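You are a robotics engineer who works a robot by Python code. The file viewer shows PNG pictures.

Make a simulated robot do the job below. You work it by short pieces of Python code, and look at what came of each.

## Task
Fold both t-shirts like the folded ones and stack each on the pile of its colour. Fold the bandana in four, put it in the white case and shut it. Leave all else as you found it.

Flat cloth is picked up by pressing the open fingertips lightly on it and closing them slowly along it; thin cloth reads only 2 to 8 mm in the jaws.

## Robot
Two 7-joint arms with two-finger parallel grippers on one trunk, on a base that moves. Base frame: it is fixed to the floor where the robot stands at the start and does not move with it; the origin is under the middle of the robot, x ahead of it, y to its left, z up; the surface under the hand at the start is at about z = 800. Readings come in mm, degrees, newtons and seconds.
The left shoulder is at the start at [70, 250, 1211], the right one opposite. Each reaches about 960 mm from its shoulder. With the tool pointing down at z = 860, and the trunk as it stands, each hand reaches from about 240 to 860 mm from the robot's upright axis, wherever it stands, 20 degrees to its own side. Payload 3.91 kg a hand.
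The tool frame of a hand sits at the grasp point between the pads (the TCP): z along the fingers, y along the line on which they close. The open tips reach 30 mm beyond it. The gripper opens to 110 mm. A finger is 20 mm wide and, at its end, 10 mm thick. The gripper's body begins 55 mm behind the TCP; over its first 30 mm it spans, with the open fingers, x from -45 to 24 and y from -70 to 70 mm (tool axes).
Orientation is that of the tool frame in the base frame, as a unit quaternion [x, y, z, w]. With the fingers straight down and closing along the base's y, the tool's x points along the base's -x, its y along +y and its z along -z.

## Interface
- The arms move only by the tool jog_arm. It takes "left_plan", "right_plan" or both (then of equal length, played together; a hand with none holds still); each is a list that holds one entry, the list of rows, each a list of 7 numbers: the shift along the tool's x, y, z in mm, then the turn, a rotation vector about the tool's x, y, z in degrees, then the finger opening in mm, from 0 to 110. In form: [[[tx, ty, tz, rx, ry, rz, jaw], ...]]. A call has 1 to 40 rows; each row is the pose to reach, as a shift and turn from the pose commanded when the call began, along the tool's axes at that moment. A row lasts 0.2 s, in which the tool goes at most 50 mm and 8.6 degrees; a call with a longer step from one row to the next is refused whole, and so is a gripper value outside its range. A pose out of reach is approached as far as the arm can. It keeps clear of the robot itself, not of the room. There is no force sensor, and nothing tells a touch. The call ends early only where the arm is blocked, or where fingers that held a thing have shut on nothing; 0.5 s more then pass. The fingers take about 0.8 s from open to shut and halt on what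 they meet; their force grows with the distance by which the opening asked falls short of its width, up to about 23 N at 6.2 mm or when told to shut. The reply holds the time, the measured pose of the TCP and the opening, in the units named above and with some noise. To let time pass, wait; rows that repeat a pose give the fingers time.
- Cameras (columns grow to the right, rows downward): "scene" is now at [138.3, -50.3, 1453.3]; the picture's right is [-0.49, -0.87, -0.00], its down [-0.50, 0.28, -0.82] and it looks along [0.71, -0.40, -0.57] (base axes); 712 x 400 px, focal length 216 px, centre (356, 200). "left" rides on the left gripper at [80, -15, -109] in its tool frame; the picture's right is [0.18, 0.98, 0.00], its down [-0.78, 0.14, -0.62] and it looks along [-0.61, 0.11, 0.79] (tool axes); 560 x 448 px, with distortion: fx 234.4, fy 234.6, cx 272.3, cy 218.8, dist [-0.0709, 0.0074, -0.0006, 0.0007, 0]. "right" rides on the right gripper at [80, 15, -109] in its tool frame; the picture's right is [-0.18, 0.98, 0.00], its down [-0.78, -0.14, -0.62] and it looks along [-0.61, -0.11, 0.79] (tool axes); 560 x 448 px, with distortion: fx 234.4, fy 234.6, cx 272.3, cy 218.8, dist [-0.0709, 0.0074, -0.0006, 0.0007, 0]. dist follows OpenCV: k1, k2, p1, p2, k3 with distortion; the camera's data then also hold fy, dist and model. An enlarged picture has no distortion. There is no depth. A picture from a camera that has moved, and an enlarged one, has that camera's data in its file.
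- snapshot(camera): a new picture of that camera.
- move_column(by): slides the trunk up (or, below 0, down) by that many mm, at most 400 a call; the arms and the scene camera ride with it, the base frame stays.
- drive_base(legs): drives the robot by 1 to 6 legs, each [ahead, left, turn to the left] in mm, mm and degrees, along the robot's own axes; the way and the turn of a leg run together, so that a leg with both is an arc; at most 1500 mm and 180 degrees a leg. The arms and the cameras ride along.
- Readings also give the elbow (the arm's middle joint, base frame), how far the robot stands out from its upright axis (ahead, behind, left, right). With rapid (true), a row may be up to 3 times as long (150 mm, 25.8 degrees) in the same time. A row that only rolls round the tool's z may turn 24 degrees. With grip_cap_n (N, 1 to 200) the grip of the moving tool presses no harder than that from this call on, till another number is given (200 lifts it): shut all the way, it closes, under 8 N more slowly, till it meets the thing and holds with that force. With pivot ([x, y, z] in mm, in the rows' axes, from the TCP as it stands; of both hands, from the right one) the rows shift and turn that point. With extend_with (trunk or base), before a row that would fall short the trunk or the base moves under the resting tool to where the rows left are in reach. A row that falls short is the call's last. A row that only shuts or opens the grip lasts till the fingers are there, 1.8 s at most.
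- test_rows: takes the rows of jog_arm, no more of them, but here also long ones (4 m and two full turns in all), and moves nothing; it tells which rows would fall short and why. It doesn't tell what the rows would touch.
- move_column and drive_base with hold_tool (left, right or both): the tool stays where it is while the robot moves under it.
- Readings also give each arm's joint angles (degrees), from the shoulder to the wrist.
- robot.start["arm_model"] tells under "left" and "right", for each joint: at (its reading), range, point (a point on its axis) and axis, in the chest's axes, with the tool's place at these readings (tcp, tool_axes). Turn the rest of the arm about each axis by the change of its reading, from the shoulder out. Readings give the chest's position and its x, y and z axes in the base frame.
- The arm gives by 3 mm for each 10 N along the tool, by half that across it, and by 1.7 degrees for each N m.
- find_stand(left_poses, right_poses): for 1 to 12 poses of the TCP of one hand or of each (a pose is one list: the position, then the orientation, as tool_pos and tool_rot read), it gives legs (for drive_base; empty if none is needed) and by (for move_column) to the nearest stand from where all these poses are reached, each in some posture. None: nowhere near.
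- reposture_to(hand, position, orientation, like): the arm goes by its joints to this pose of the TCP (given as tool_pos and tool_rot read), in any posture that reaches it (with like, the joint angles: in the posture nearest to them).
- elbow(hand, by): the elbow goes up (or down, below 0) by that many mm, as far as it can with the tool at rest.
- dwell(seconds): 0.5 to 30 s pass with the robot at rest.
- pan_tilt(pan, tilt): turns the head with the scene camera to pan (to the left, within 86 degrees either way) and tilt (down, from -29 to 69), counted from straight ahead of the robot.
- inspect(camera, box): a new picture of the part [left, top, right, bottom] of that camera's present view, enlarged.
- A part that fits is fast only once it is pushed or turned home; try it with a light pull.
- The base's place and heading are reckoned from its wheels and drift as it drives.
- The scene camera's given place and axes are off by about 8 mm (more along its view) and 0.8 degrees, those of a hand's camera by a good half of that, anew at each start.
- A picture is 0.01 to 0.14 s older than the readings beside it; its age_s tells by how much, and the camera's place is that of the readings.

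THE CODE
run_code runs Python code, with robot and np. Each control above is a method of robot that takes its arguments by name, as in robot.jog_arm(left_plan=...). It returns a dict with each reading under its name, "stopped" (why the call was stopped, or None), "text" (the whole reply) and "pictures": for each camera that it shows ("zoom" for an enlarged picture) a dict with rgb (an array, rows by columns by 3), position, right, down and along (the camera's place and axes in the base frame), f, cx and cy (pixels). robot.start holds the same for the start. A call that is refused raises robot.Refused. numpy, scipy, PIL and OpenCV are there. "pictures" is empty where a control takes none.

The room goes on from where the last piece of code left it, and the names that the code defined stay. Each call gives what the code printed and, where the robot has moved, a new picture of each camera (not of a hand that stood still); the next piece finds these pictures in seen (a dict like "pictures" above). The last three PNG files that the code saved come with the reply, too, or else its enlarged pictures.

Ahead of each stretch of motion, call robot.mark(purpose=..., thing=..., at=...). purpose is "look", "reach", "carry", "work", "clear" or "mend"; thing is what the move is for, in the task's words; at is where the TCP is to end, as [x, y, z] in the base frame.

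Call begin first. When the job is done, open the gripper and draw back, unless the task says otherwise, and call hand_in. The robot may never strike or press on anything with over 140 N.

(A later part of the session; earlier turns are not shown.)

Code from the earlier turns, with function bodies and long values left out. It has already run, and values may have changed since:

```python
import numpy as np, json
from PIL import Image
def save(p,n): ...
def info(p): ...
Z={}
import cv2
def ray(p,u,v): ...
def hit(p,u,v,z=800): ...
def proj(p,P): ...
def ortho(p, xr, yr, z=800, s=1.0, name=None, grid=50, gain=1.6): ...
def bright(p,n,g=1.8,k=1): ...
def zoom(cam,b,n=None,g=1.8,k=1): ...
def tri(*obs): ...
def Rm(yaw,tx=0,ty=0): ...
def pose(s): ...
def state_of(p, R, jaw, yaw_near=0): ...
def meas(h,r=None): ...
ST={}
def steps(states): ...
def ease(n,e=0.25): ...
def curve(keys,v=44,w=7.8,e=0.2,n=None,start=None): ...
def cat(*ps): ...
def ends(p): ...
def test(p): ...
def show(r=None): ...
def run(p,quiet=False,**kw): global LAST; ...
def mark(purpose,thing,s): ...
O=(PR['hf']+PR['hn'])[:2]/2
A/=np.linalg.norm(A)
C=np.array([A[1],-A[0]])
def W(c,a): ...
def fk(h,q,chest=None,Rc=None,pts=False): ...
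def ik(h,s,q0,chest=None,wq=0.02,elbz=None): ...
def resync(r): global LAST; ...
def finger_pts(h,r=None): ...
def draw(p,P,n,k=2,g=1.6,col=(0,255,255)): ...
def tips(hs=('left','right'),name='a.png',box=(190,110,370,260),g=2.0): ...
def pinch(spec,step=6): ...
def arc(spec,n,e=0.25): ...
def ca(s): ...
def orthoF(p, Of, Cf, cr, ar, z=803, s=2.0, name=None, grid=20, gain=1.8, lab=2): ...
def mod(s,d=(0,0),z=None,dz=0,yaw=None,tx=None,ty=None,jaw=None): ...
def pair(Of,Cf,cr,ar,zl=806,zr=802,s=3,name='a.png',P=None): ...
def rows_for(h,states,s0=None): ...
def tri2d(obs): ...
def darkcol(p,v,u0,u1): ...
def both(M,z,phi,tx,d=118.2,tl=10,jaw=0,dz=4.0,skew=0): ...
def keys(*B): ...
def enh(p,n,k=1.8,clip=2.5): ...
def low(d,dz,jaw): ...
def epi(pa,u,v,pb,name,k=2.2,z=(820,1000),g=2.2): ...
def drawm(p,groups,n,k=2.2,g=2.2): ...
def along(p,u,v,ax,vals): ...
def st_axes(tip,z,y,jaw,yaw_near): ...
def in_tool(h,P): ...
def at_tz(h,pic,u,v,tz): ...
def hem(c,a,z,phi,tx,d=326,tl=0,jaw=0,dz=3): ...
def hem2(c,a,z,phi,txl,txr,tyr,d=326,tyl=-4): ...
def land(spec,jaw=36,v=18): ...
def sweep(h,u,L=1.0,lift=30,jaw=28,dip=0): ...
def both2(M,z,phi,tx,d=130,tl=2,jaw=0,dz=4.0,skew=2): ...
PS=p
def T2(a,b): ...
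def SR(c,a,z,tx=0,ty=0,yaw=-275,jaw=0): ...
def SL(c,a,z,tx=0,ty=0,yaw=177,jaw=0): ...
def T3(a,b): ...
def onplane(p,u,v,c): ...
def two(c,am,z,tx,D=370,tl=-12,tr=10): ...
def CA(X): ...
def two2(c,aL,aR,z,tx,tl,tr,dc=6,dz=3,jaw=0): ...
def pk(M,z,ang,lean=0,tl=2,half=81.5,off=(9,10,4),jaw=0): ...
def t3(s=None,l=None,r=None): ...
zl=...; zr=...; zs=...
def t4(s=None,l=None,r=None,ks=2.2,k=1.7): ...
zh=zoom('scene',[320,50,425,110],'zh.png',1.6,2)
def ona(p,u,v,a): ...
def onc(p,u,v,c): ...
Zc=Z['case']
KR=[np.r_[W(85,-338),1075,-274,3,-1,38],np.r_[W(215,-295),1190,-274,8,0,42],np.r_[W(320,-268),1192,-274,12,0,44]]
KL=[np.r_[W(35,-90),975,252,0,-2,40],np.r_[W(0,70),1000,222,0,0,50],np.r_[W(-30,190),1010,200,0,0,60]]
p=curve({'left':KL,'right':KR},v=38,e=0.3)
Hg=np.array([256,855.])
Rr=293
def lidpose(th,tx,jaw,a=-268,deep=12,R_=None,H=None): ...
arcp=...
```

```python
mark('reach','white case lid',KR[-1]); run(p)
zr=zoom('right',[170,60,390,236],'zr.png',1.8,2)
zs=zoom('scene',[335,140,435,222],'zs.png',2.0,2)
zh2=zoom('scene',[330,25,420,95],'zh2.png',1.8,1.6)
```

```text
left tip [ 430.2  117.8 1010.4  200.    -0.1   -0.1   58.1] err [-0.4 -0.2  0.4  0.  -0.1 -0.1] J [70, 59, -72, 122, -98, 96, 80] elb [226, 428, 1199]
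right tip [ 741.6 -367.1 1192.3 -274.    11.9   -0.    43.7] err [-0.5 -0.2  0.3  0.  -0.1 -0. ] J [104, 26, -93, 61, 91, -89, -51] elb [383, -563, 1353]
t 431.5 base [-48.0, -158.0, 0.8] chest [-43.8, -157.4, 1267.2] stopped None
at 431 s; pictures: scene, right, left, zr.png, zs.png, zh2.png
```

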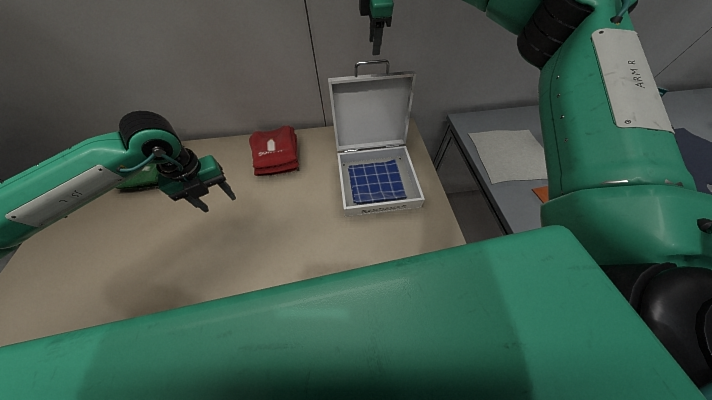

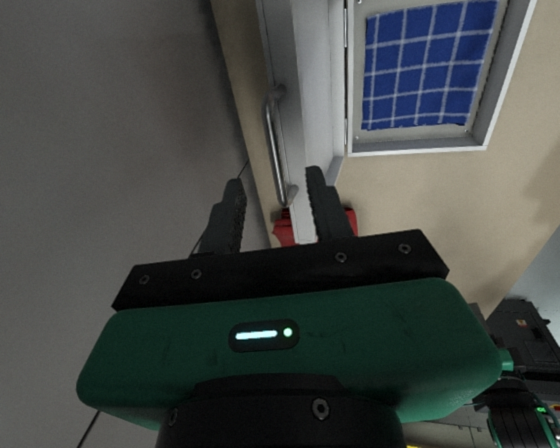

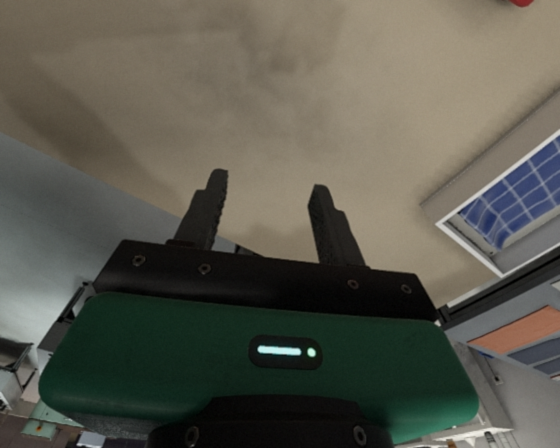

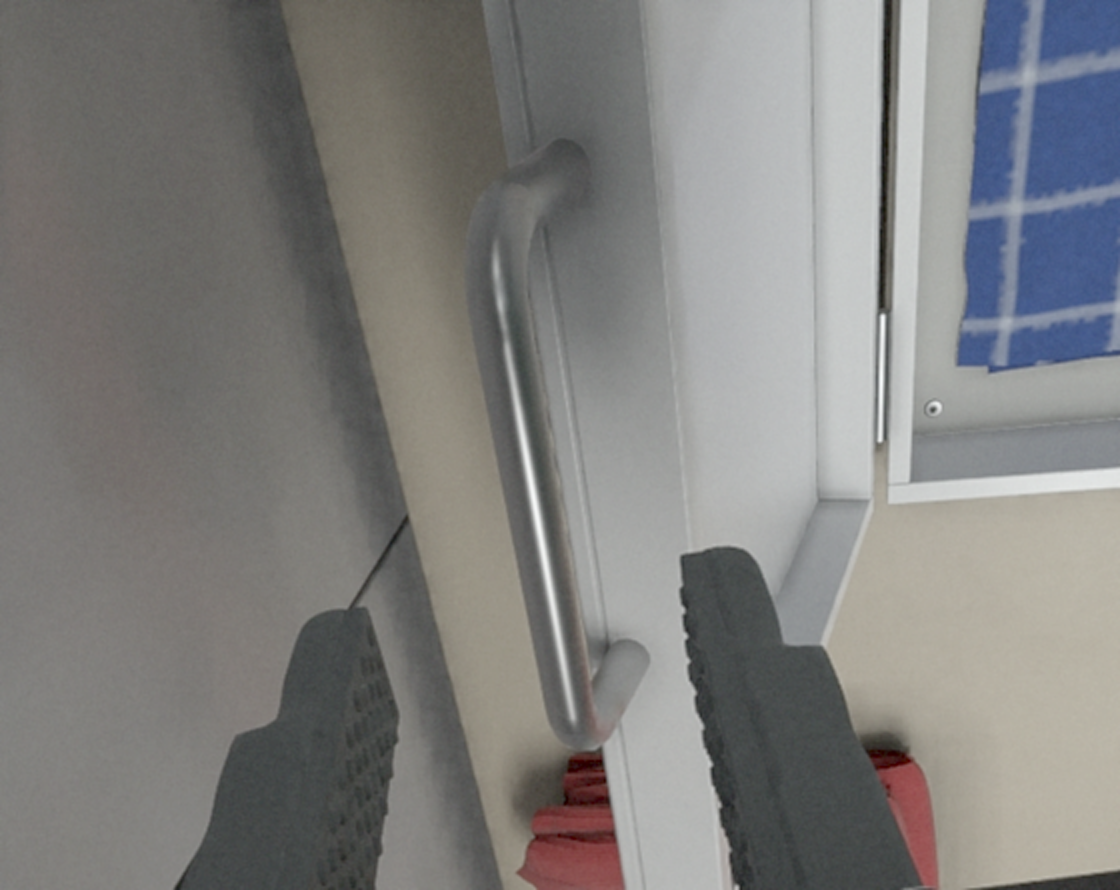

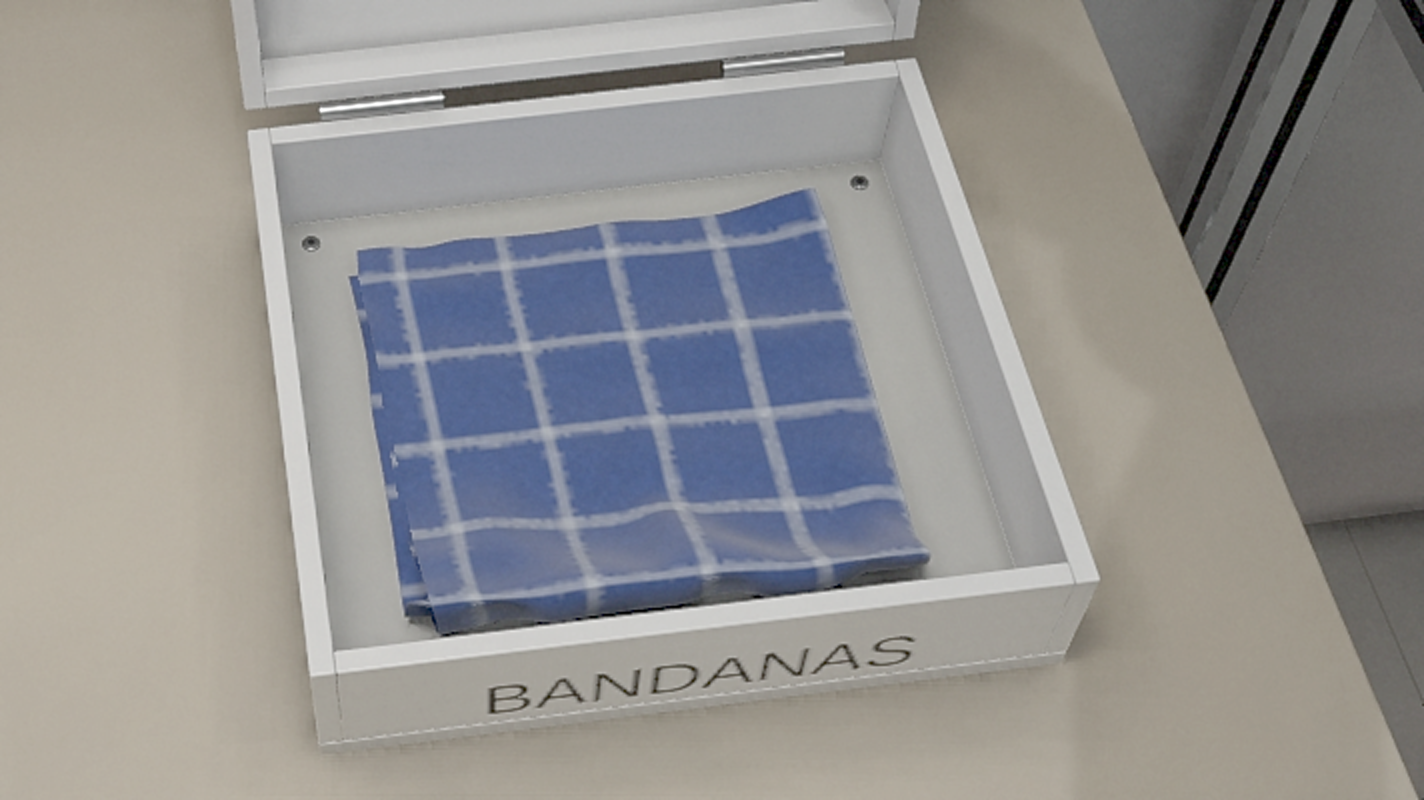

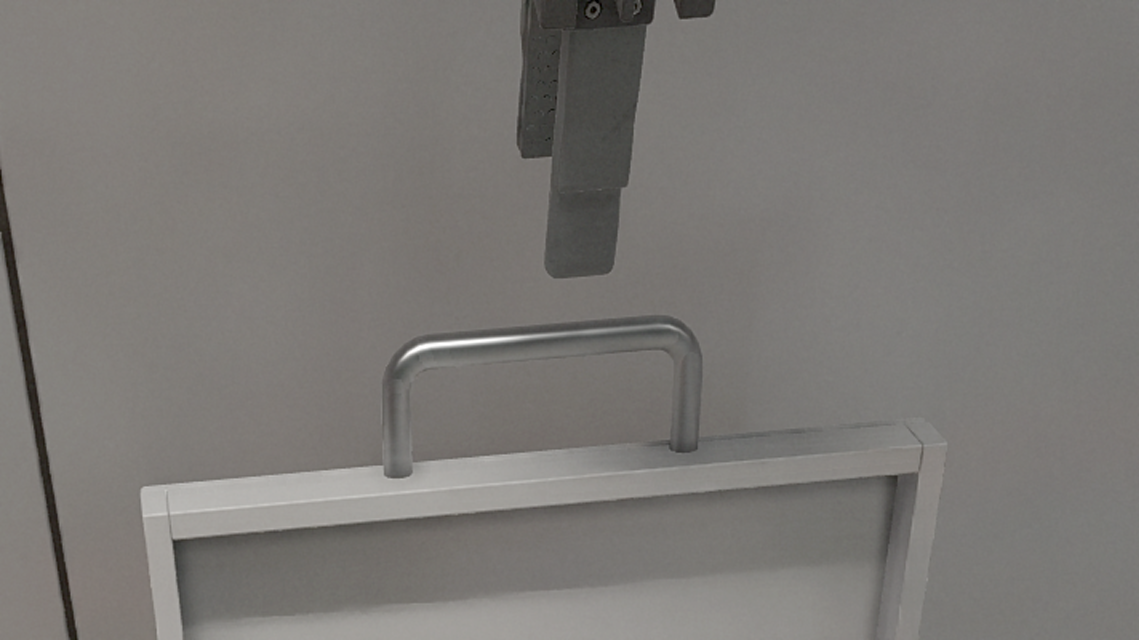

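```python
def t5(s,r):
    X,res=tri((zh2,s[0]/1.6,s[1]/1.6),(zr,r[0]/2,r[1]/2)); return CA(X),X[2],res
print('leg L',t5((398,471),(628,660)),'leg R',t5((684,446),(563,168)))
print('bend L',t5((408,360),(577,718)),'bend R',t5((680,338),(505,225)))
P,R=pose(meas('right'))
for a in((0,22,30),(0,-22,30),(0,27,30)):
    Q=P+R@np.array(a); print(CA(Q),round(Q[2]),np.round(proj(zh2,Q)*1.6))
for z in(1138,1143,1148): print(z,'bar',CA(hit(zr,531/2,470/2,z)),'width',np.linalg.norm(hit(zr,503/2,474/2,z)-hit(zr,559/2,466/2,z)))
for z in(853,858): print('hinge',z,CA(hit(zr,881/2,378/2,z)),'BL',CA(hit(zr,890/2,502/2,z)))
```

```text
leg L (array([ 321.9, -210.2]), np.float64(1101.6), [2.4, 2.4]) leg R (array([ 322.3, -311.4]), np.float64(1103.9), [3.9, 3.9])
bend L (array([ 328.4, -214.9]), np.float64(1133.2), [3.4, 3.4]) bend R (array([ 326.9, -308.3]), np.float64(1135.9), [5.6, 5.6])
[ 297.9 -268.5] 1188 [606. 218.]
[ 341. -268.] 1197 [583. 118.]
[ 293.1 -268.5] 1187 [609. 230.]
1138 bar [ 326.3 -274.8] width 10.279951982077568
1143 bar [ 324.9 -276.8] width 10.004202197150551
1148 bar [ 323.6 -278.9] width 9.728452412223646
hinge 853 [ 255.7 -185.5] BL [ 250.7 -132.9]
hinge 858 [ 255.9 -187.2] BL [ 250.9 -135.2]
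at 431 s; pictures: none, as the robot has not moved
```

```python
du,dv=27,-50
def t6(s,r):
    X,res=tri((zh2,(s[0]+du)/1.6,(s[1]+dv)/1.6),(zr,r[0]/2,r[1]/2)); return CA(X),X[2],res
print('leg L',t6((398,471),(628,660)),'leg R',t6((684,446),(563,168)))
print('bend L',t6((408,360),(577,718)),'bend R',t6((680,338),(505,225)))
print('bar',onc(zh2,(543+du)/1.6,(341+dv)/1.6,324),'TL',onc(zh2,(143+du)/1.6,(516+dv)/1.6,305),'TR',onc(zh2,(945+du)/1.6,(443+dv)/1.6,305))
for z in(1105,1112,1118): print(z,'rim edge',CA(hit(zr,672/2,350/2,z)),'outer',CA(hit(zr,543/2,350/2,z-5)))
```

```text
leg L (array([ 318.9, -219.7]), np.float64(1118.5), [3.3, 3.3]) leg R (array([ 317.8, -315.9]), np.float64(1122.9), [2.4, 2.4])
bend L (array([ 325. , -224.1]), np.float64(1148.6), [4.6, 4.6]) bend R (array([ 321.8, -312.9]), np.float64(1153.6), [4.4, 4.4])
bar [-264.1 1156. ] TL [-130.9 1119. ] TR [-399.1 1126.3]
1105 rim edge [ 304.3 -282.5] outer [ 330.1 -283.6]
1112 rim edge [ 303.4 -284.7] outer [ 328.4 -285.7]
1118 rim edge [ 302.6 -286.5] outer [ 326.9 -287.5]
at 431 s; pictures: none, as the robot has not moved
```

```python
s1=onc(zh2,398/1.6,471/1.6,319); s2=onc(zh2,684/1.6,446/1.6,319); print('legs apart (scene)',s1[0]-s2[0], 'lid width',onc(zh2,143/1.6,516/1.6,304)[0]-onc(zh2,945/1.6,443/1.6,304)[0])
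for z in(1100,1108,1116,1124): print(z,np.round(np.linalg.norm(hit(zr,628/2,660/2,z)-hit(zr,563/2,168/2,z)),1),CA(hit(zr,628/2,660/2,z)),CA(hit(zr,563/2,168/2,z)))
pr=robot.snapshot(camera='right')['pictures']['right']
z4=zoom('right',[330,100,510,200],'z4.png',1.8,2)
```

```text
legs apart (scene) 98.60000000000002 lid width 273.09999999999997
1100 102.6 [ 321.  -211.9] [ 321.5 -314.5]
1108 99.0 [ 319.4 -216.8] [ 319.9 -315.7]
1116 95.3 [ 317.8 -221.7] [ 318.3 -317. ]
1124 91.6 [ 316.2 -226.7] [ 316.6 -318.3]
at 431 s; pictures: z4.png
```

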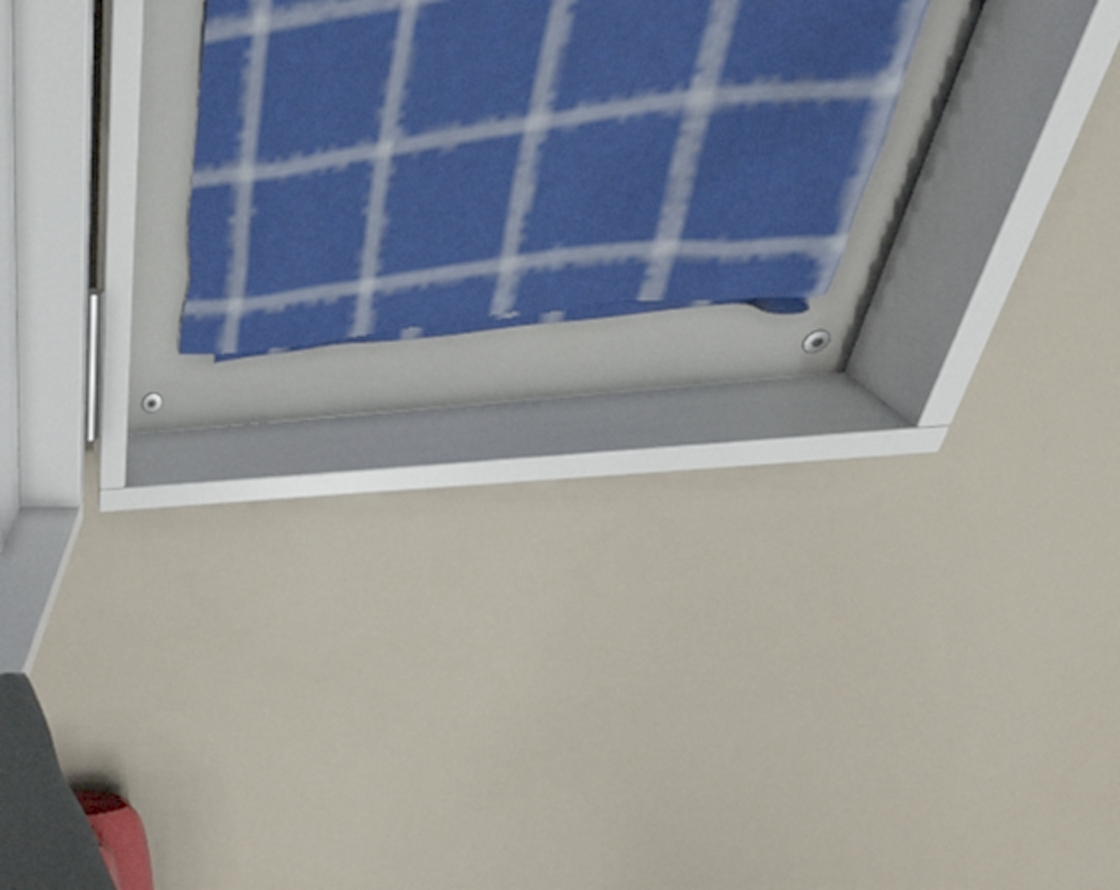

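```python
Hg=np.array([256.5,855.]); Rr=296
G=lidpose(103.5,12,30,a=-266,deep=15); print(ca(G),G[2])
p=curve({'right':[mod(G,-C*4,dz=26,jaw=36),G]},v=18,e=0.35)
p['right']=np.vstack([p['right'],mod(G,jaw=13)])
mark('reach','white case lid',G); run(p)
zr=zoom('right',[190,90,360,226],'zr.png',1.8,1.6)
zh2=zoom('scene',[340,40,410,90],'zh2.png',1.8,1.6)
```

```text
(np.float64(328.7185030636143), np.float64(-266.00000000000006)) 1128.1492824267052
left tip [ 430.2  118.  1010.3  200.    -0.1   -0.2   58.1] err [-0.4  0.   0.3  0.  -0.1 -0.2] J [70, 59, -73, 122, -98, 96, 80] elb [226, 428, 1200]
right tip [ 750.8 -365.8 1128.2 -274.1   11.8   -0.3   12.9] err [-0.2 -0.1  0.1 -0.1 -0.2 -0.3] J [99, 26, -94, 62, 90, -84, -50] elb [388, -564, 1323]
t 433.6 base [-48.0, -158.1, 0.8] chest [-43.7, -157.6, 1268.2] stopped None
at 434 s; pictures: scene, right, zr.png, zh2.png
```

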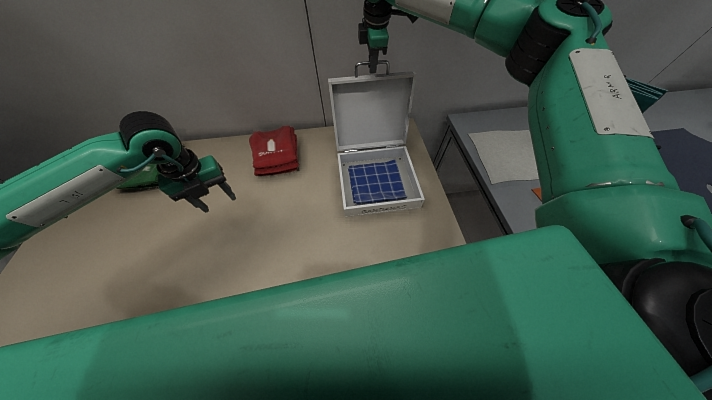

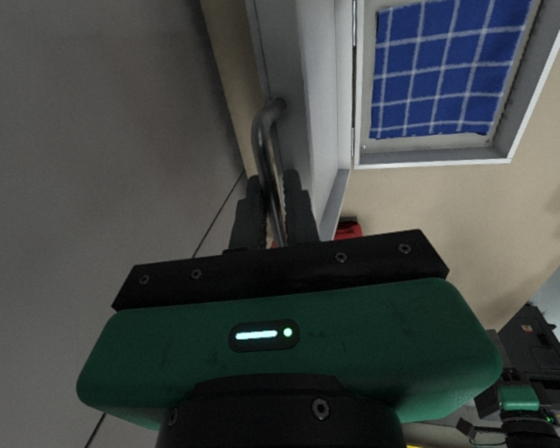

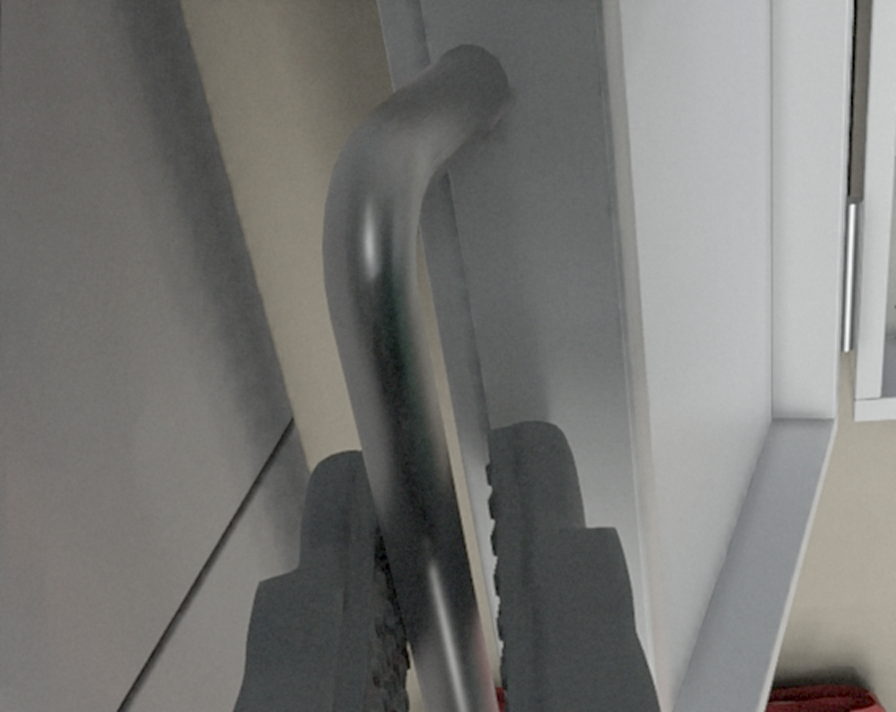

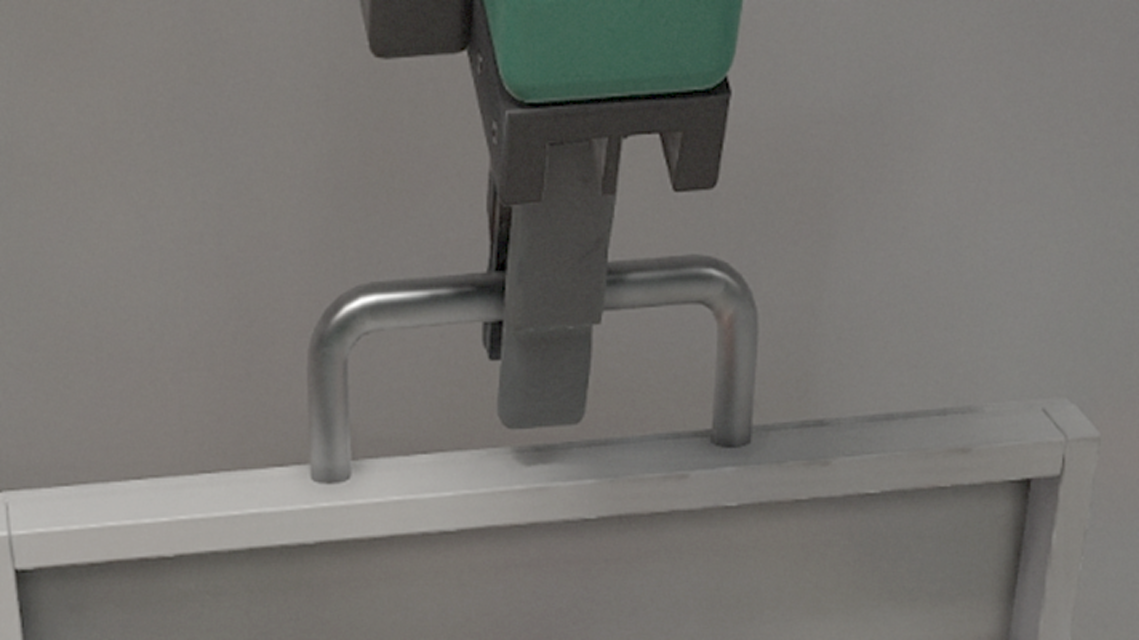

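```python
def lp(t,jaw=13,deep=15):
    tx=12+(103.5-t)/100.8*42
    cb=Hg[0]-Rr*np.cos(np.radians(t))
    return lidpose(t,tx,jaw,a=-266-0.009*(325-cb),deep=deep)
tt=ease(26,0.3); th=103.5+(2.7-103.5)*tt
p={'right':np.array([lp(t) for t in th])}
print(np.round(th,1))
r=test(p)
if 'every row' in r['text']:
    mark('work','white case lid',p['right'][-1]); run(p)
    zr=zoom('right',[60,40,380,270],'zr.png',1.8,2)
    zs=zoom('scene',[325,130,445,240],'zs.png',1.8,2)
    zl=zoom('left',[400,110,560,290],'zl.png',1.8,2)
```

```text
[103.1 102.1 100.3  97.8  94.6  90.7  86.1  80.8  75.3  69.7  64.2  58.6  53.1  47.6  42.   36.5  30.9  25.4  20.1  15.5  11.6   8.4   5.9   4.1   3.1   2.7]
26 rows: every row is in reach
left tip [ 430.2  117.8 1010.1  200.    -0.1   -0.1   58.1] err [-0.4 -0.2  0.1  0.  -0.1 -0.1] J [70, 59, -73, 122, -98, 95, 80] elb [226, 427, 1199]
right tip [ 396.8 -340.4  864.1 -274.3   54.6   -0.2   14.8] err [ 0.6 -0.4  4.  -0.3  0.6 -0.2] J [67, 42, -126, 133, -10, -95, 29] elb [307, -657, 1136]
t 439.2 base [-48.0, -158.1, 0.8] chest [-45.5, -157.4, 1268.4] stopped None
at 439 s; pictures: scene, right, zr.png, zs.png, zl.png
```

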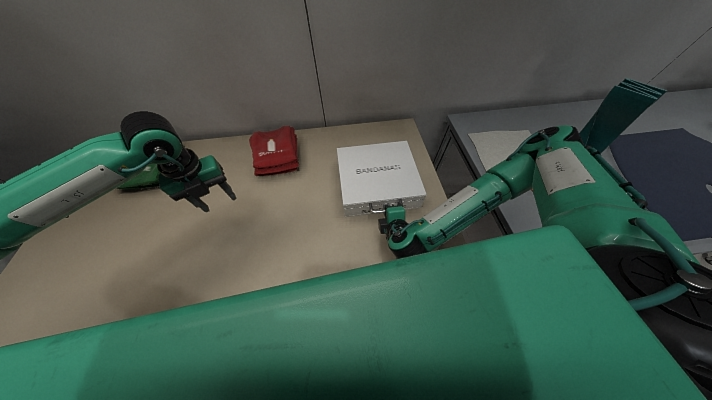

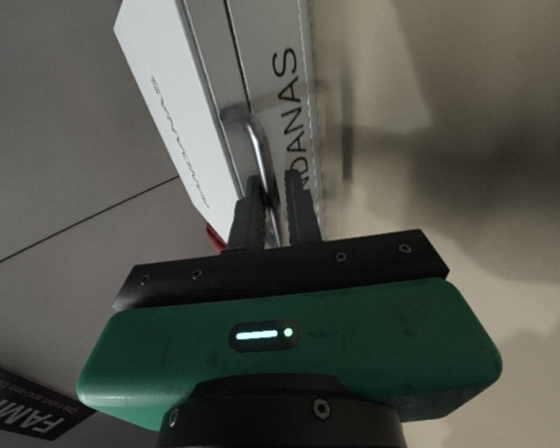

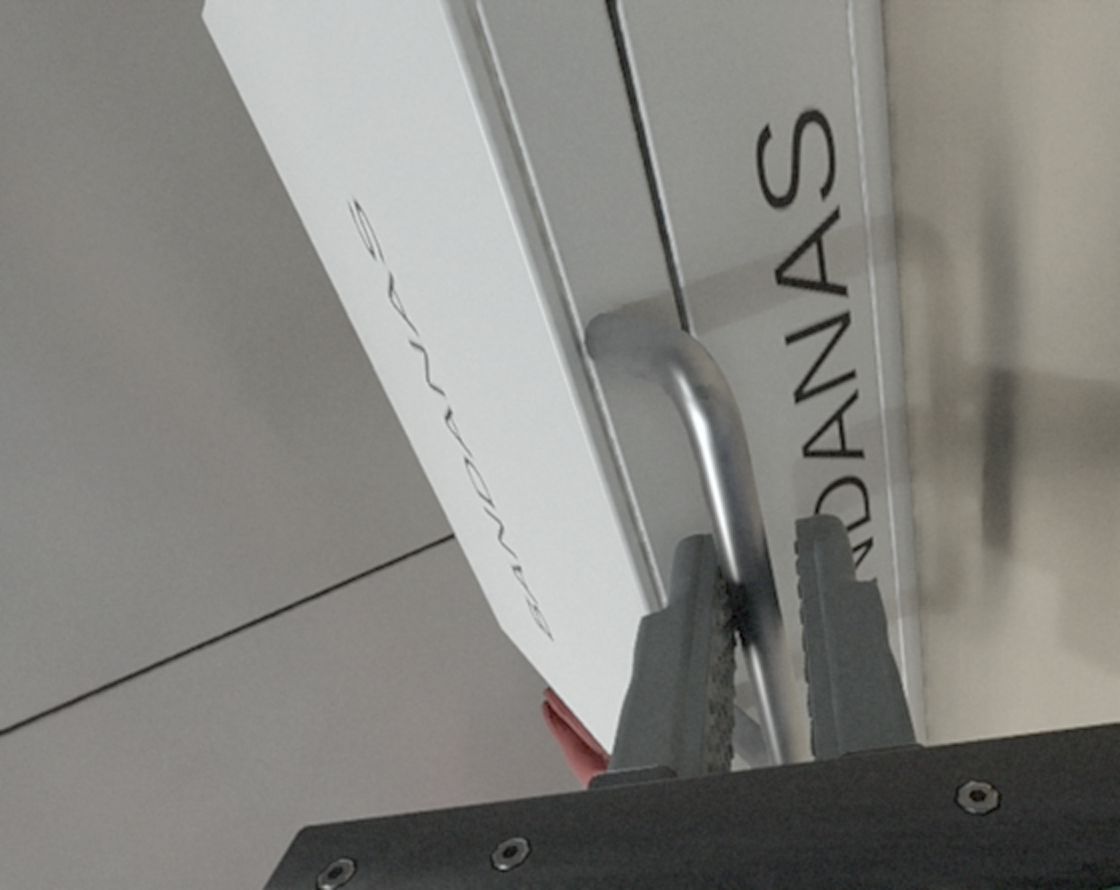

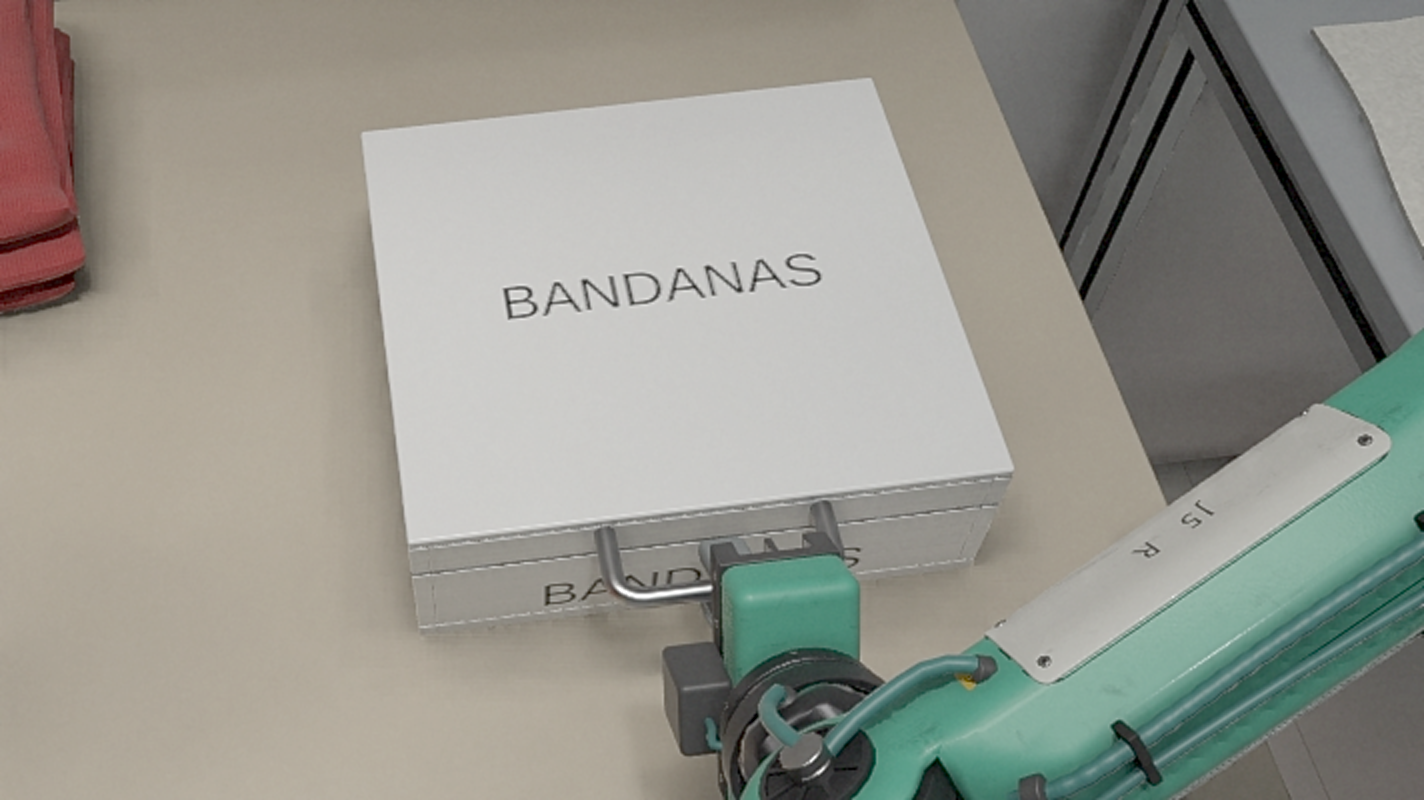

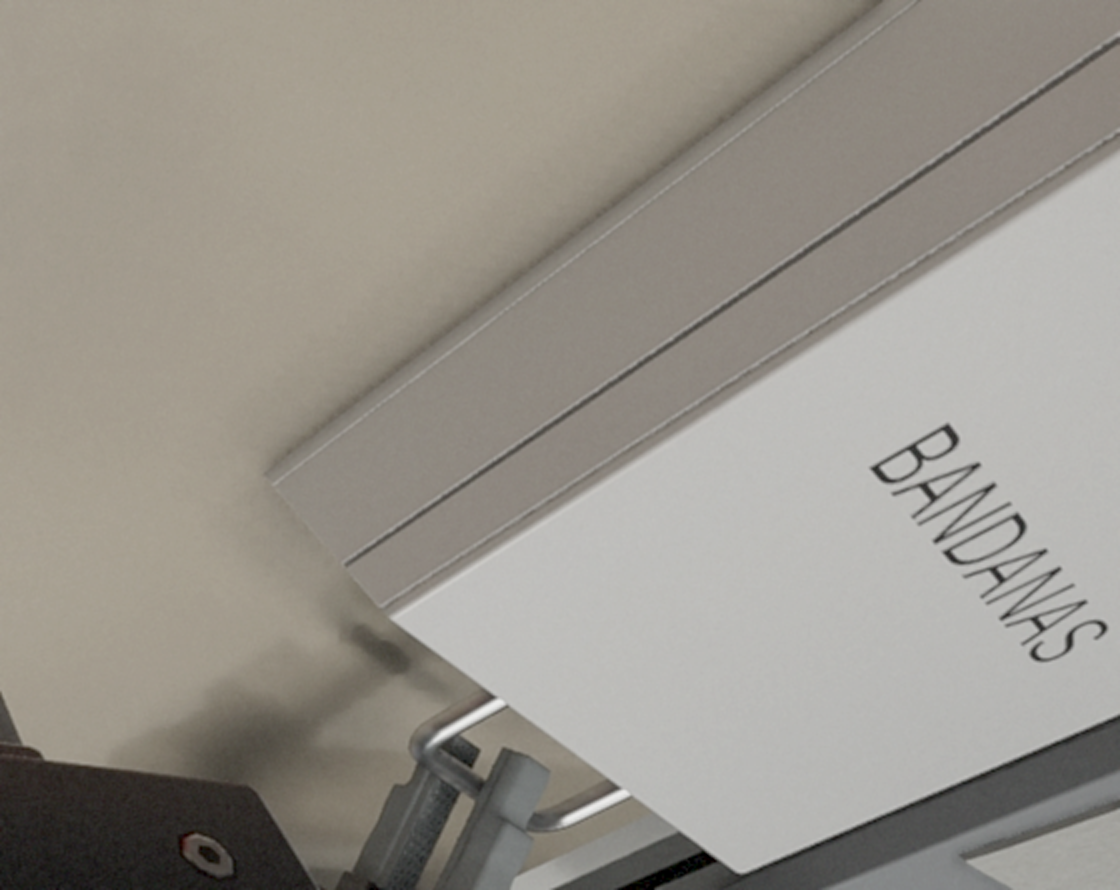

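```python
s=ST['right']; tz=np.array([np.sin(np.radians(54)),-np.cos(np.radians(54))]); up=np.array([np.cos(np.radians(54)),np.sin(np.radians(54))])
def off_(a,b,**k):
    d=-a*tz+b*up; return mod(s,C*d[0],dz=d[1],**k)
p1={'right':np.array([off_(0,5,jaw=24),off_(5,6,jaw=30),off_(18,6,jaw=32)])}
p2=curve({'right':[off_(42,10,tx=48,jaw=36),np.r_[W(-75,-275),950,-274,25,0,50],np.r_[W(-55,-290),1020,-274,5,0,70]]},v=30,e=0.2,start=ends(p1))
p=cat(p1,p2)
r=test(p)
if 'every row' in r['text']:
    mark('clear','white case lid',p['right'][-1]); run(p)
    ps=robot.snapshot(camera='scene')['pictures']['scene']; bright(ps,'s.png',1.8,2)
    zs=zoom('scene',[320,130,445,230],'zs.png',1.8,1.6)
    zp=zoom('scene',[90,110,320,210],'zp.png',1.8,2)
```

```text
12 rows: right hand would fall short: row 7, 8, 9, 10, 11 (row 7: joint 4 at its end (1 is at the shoulder); short by 21.0 mm and 7.0 degrees; another posture of the arm reaches the last pose; with extend_with the robot looks for a place from which the rows are in reach)
at 439 s; pictures: scene
```

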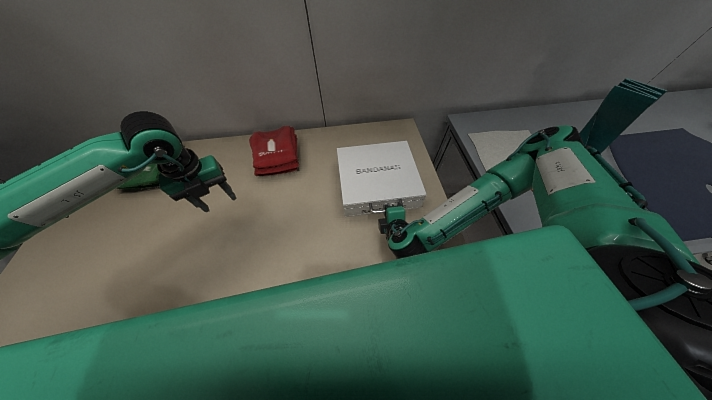

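```python
p1={'right':np.array([off_(0,5,jaw=24),off_(5,6,jaw=28),off_(17,6,jaw=28,tx=52)])}
k1=off_(29,9,tx=46,jaw=30); print(ca(k1),k1[2])
p2=curve({'right':[k1,np.r_[W(-52,-270),915,-274,30,0,40],np.r_[W(-42,-272),965,-274,14,0,56],np.r_[W(-30,-275),1020,-274,0,0,70]]},v=30,e=0.2,start=ends(p1))
p=cat(p1,p2)
r=test(p)
if 'every row' in r['text']:
    mark('clear','white case lid',p['right'][-1]); run(p)
    ps=robot.snapshot(camera='scene')['pictures']['scene']; bright(ps,'s.png',1.8,2)
    zs=zoom('scene',[320,130,445,230],'zs.png',1.8,1.6)
    zp=zoom('scene',[90,110,320,210],'zp.png',1.8,2)
```

```text
(np.float64(-45.20757363936016), np.float64(-269.27754262689876)) 884.4536558915235
12 rows: every row is in reach
left tip [ 430.4  117.6 1010.3  200.    -0.1   -0.1   58.1] err [-0.2 -0.4  0.3  0.  -0.1 -0.1] J [71, 59, -73, 122, -98, 96, 80] elb [226, 428, 1199]
right tip [ 392.8 -345.7 1019.  -274.1   -0.1    0.1   68.6] err [ 0.  -0.3 -1.  -0.1 -0.1  0.1] J [95, 51, -100, 128, 88, -83, -8] elb [295, -701, 1287]
t 442.7 base [-48.0, -158.1, 0.8] chest [-44.8, -157.9, 1266.5] stopped None
at 443 s; pictures: scene, right, s.png, zs.png, zp.png
```

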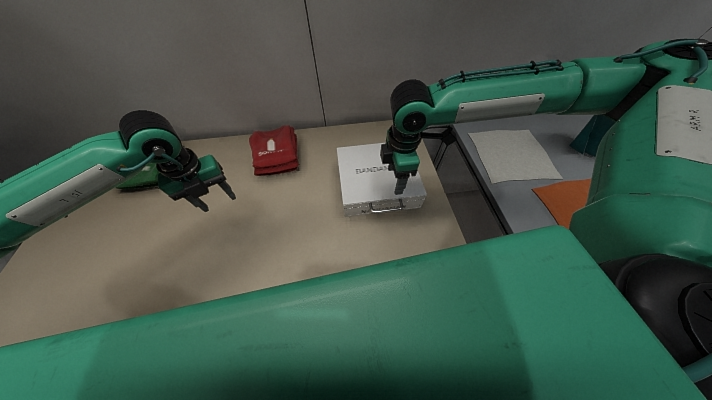

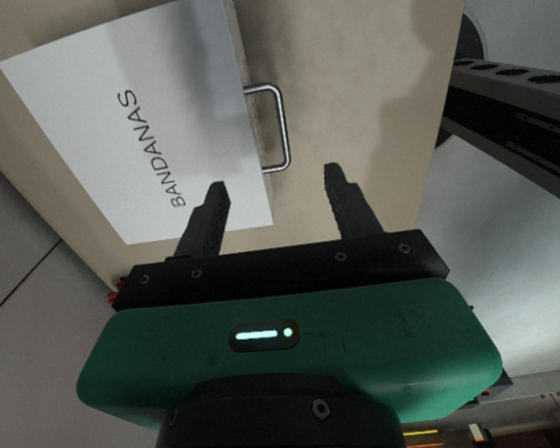

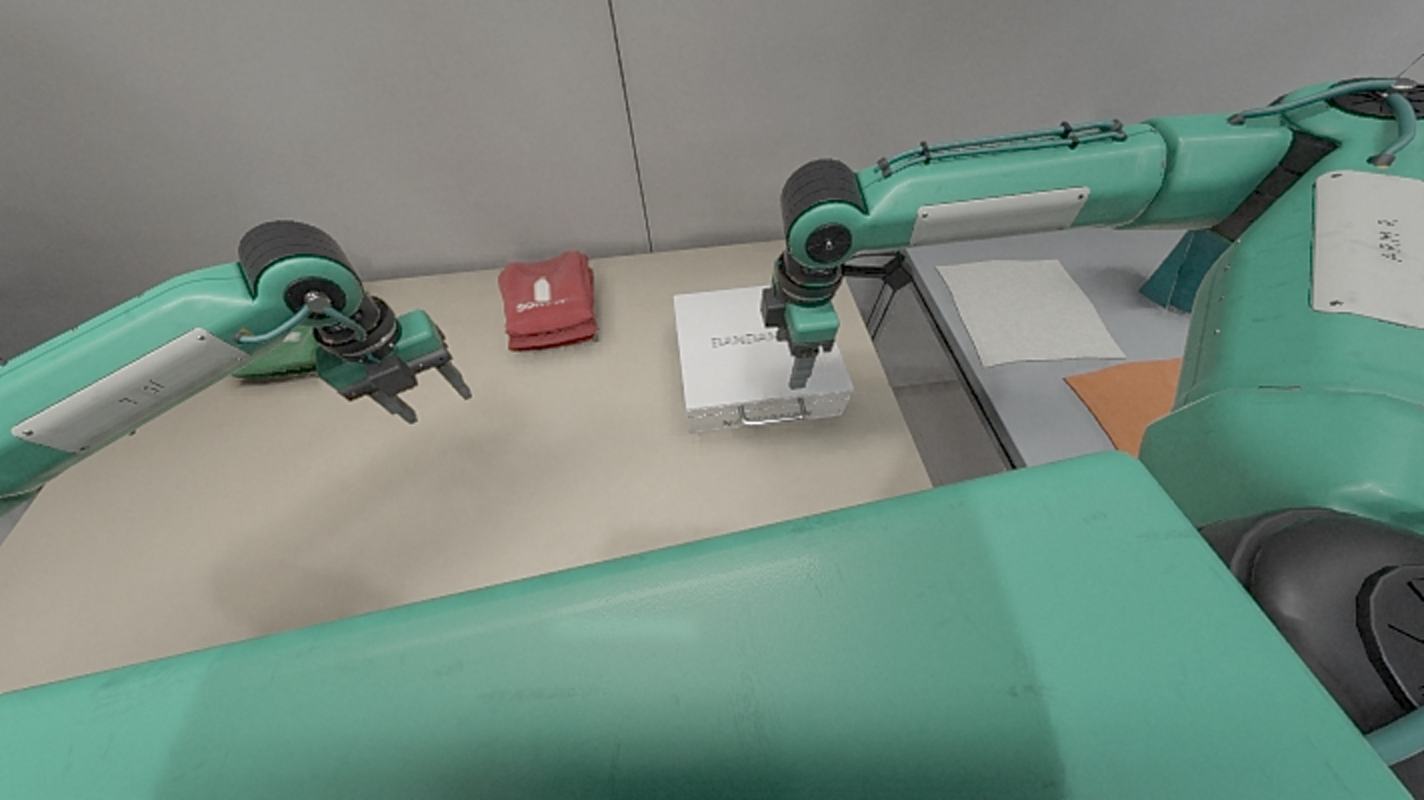

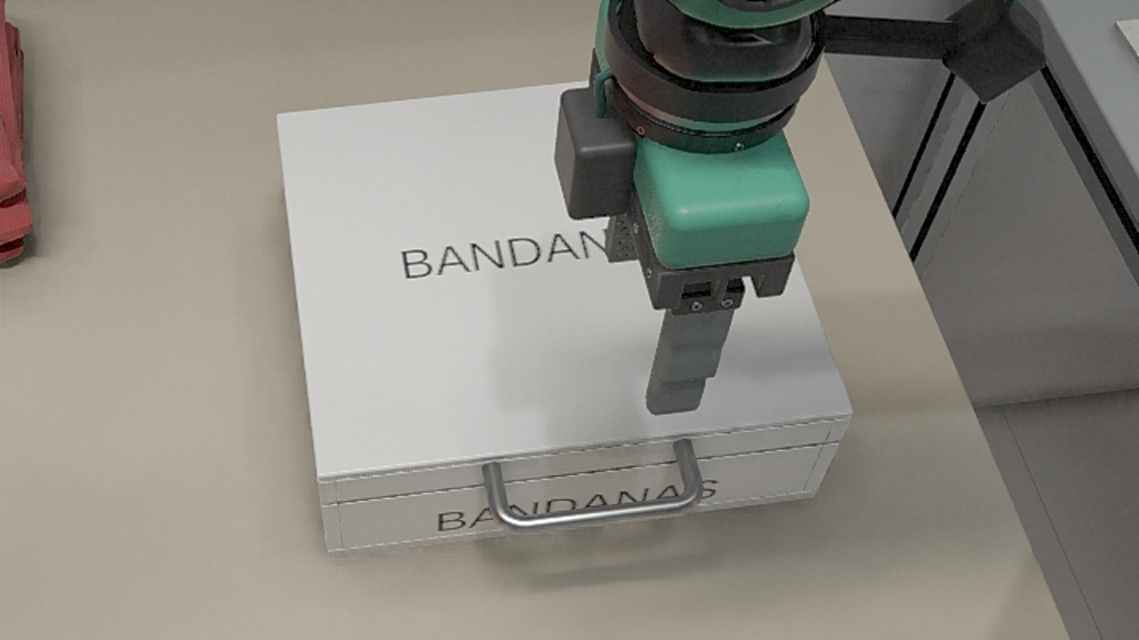

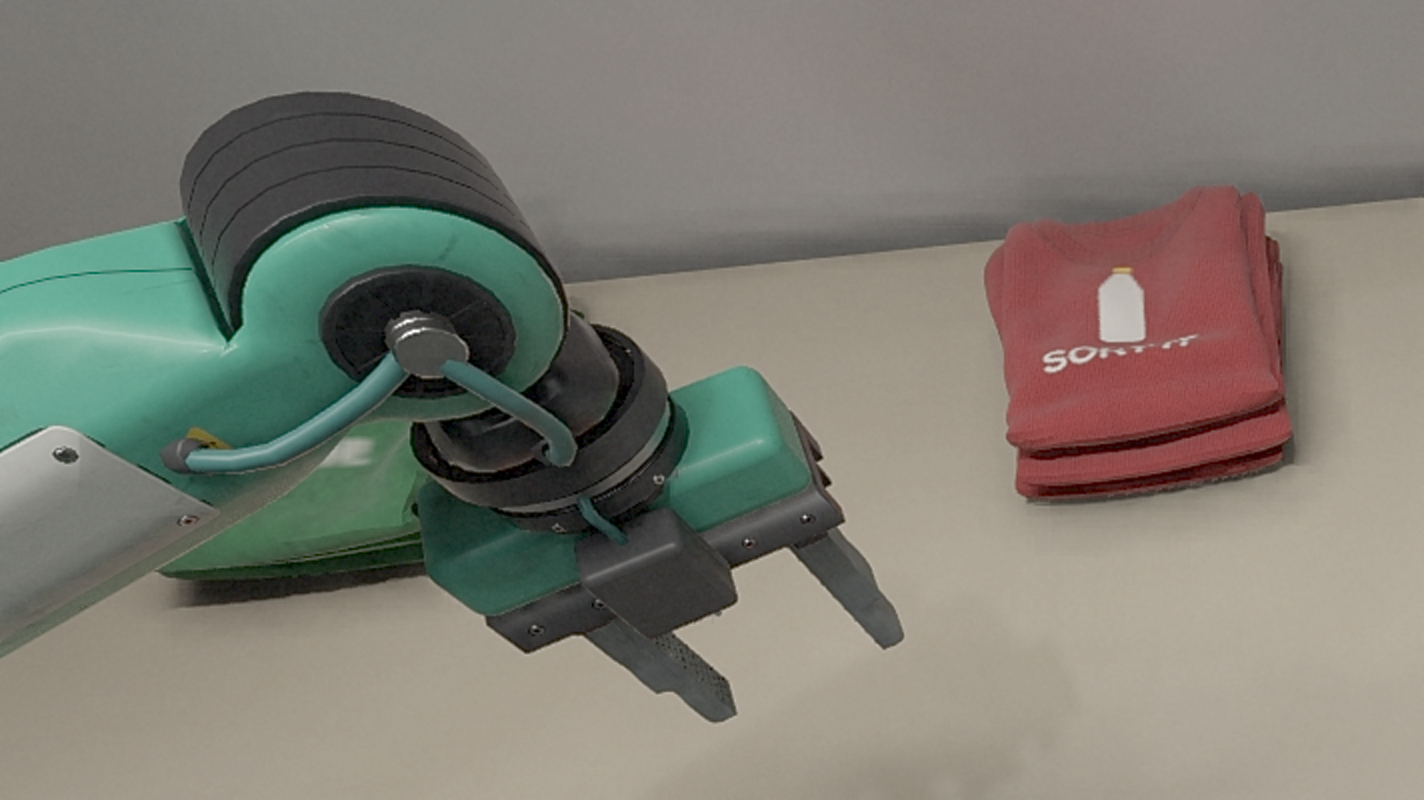

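```python
print('case front corners now',np.round(hit(zs,329/1.6,551/1.6,800)),np.round(hit(zs,815/1.6,497/1.6,800)),'before: (428,-202) (410,-478)')
a=np.clip(255*(PS['rgb']/255.)**(1/1.8),0,255).astype(np.uint8); b=np.clip(255*(ps['rgb']/255.)**(1/1.8),0,255).astype(np.uint8)
Image.fromarray(cv2.resize(np.vstack([a[50:270,60:712],b[50:270,60:712]]),None,fx=2,fy=2,interpolation=cv2.INTER_CUBIC)).save('cmp.png')
```

```text
case front corners now [ 429. -203.  800.] [ 409. -477.  800.] before: (428,-202) (410,-478)
at 443 s; pictures: cmp.png
```

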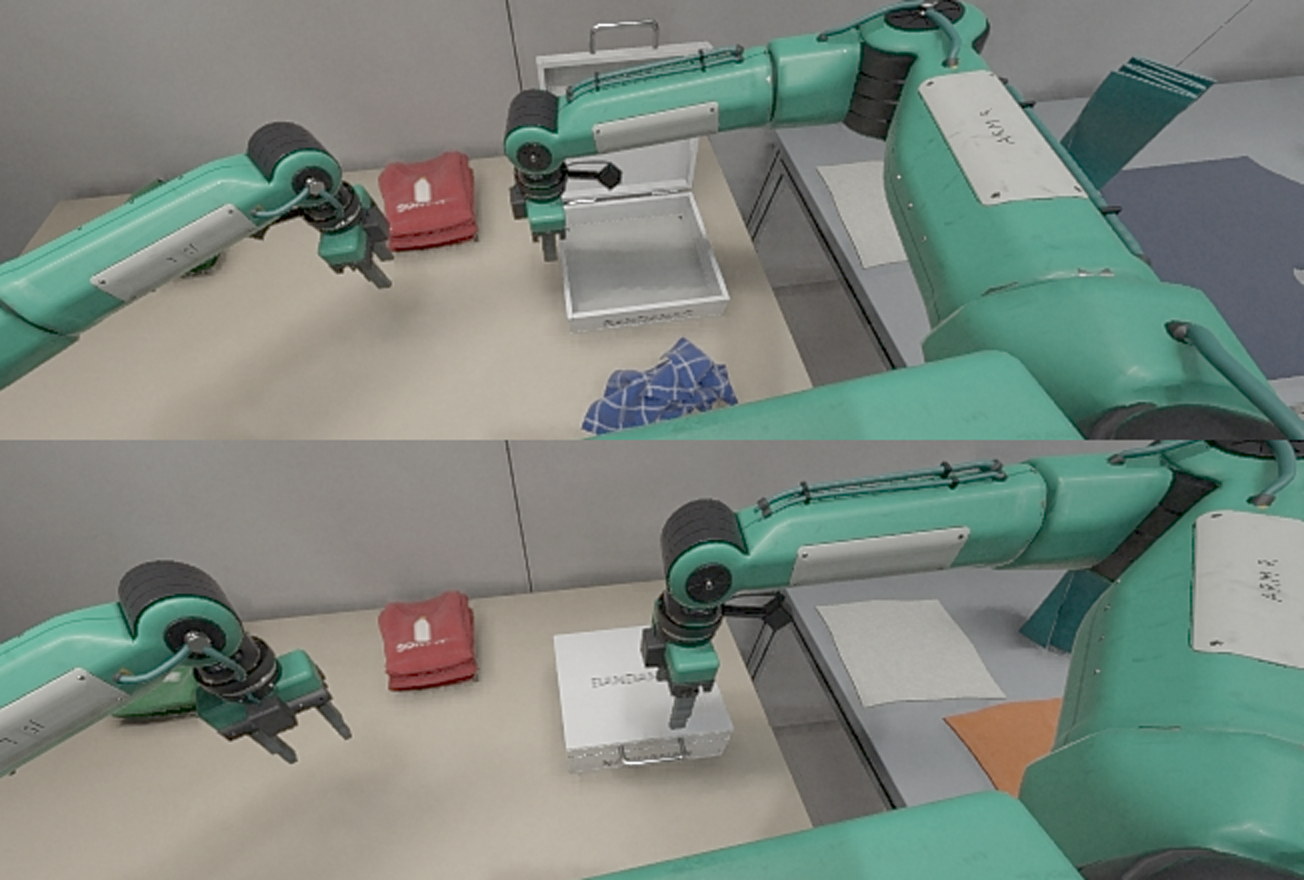

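Request:
hand_in()

```text
Handed in.
```

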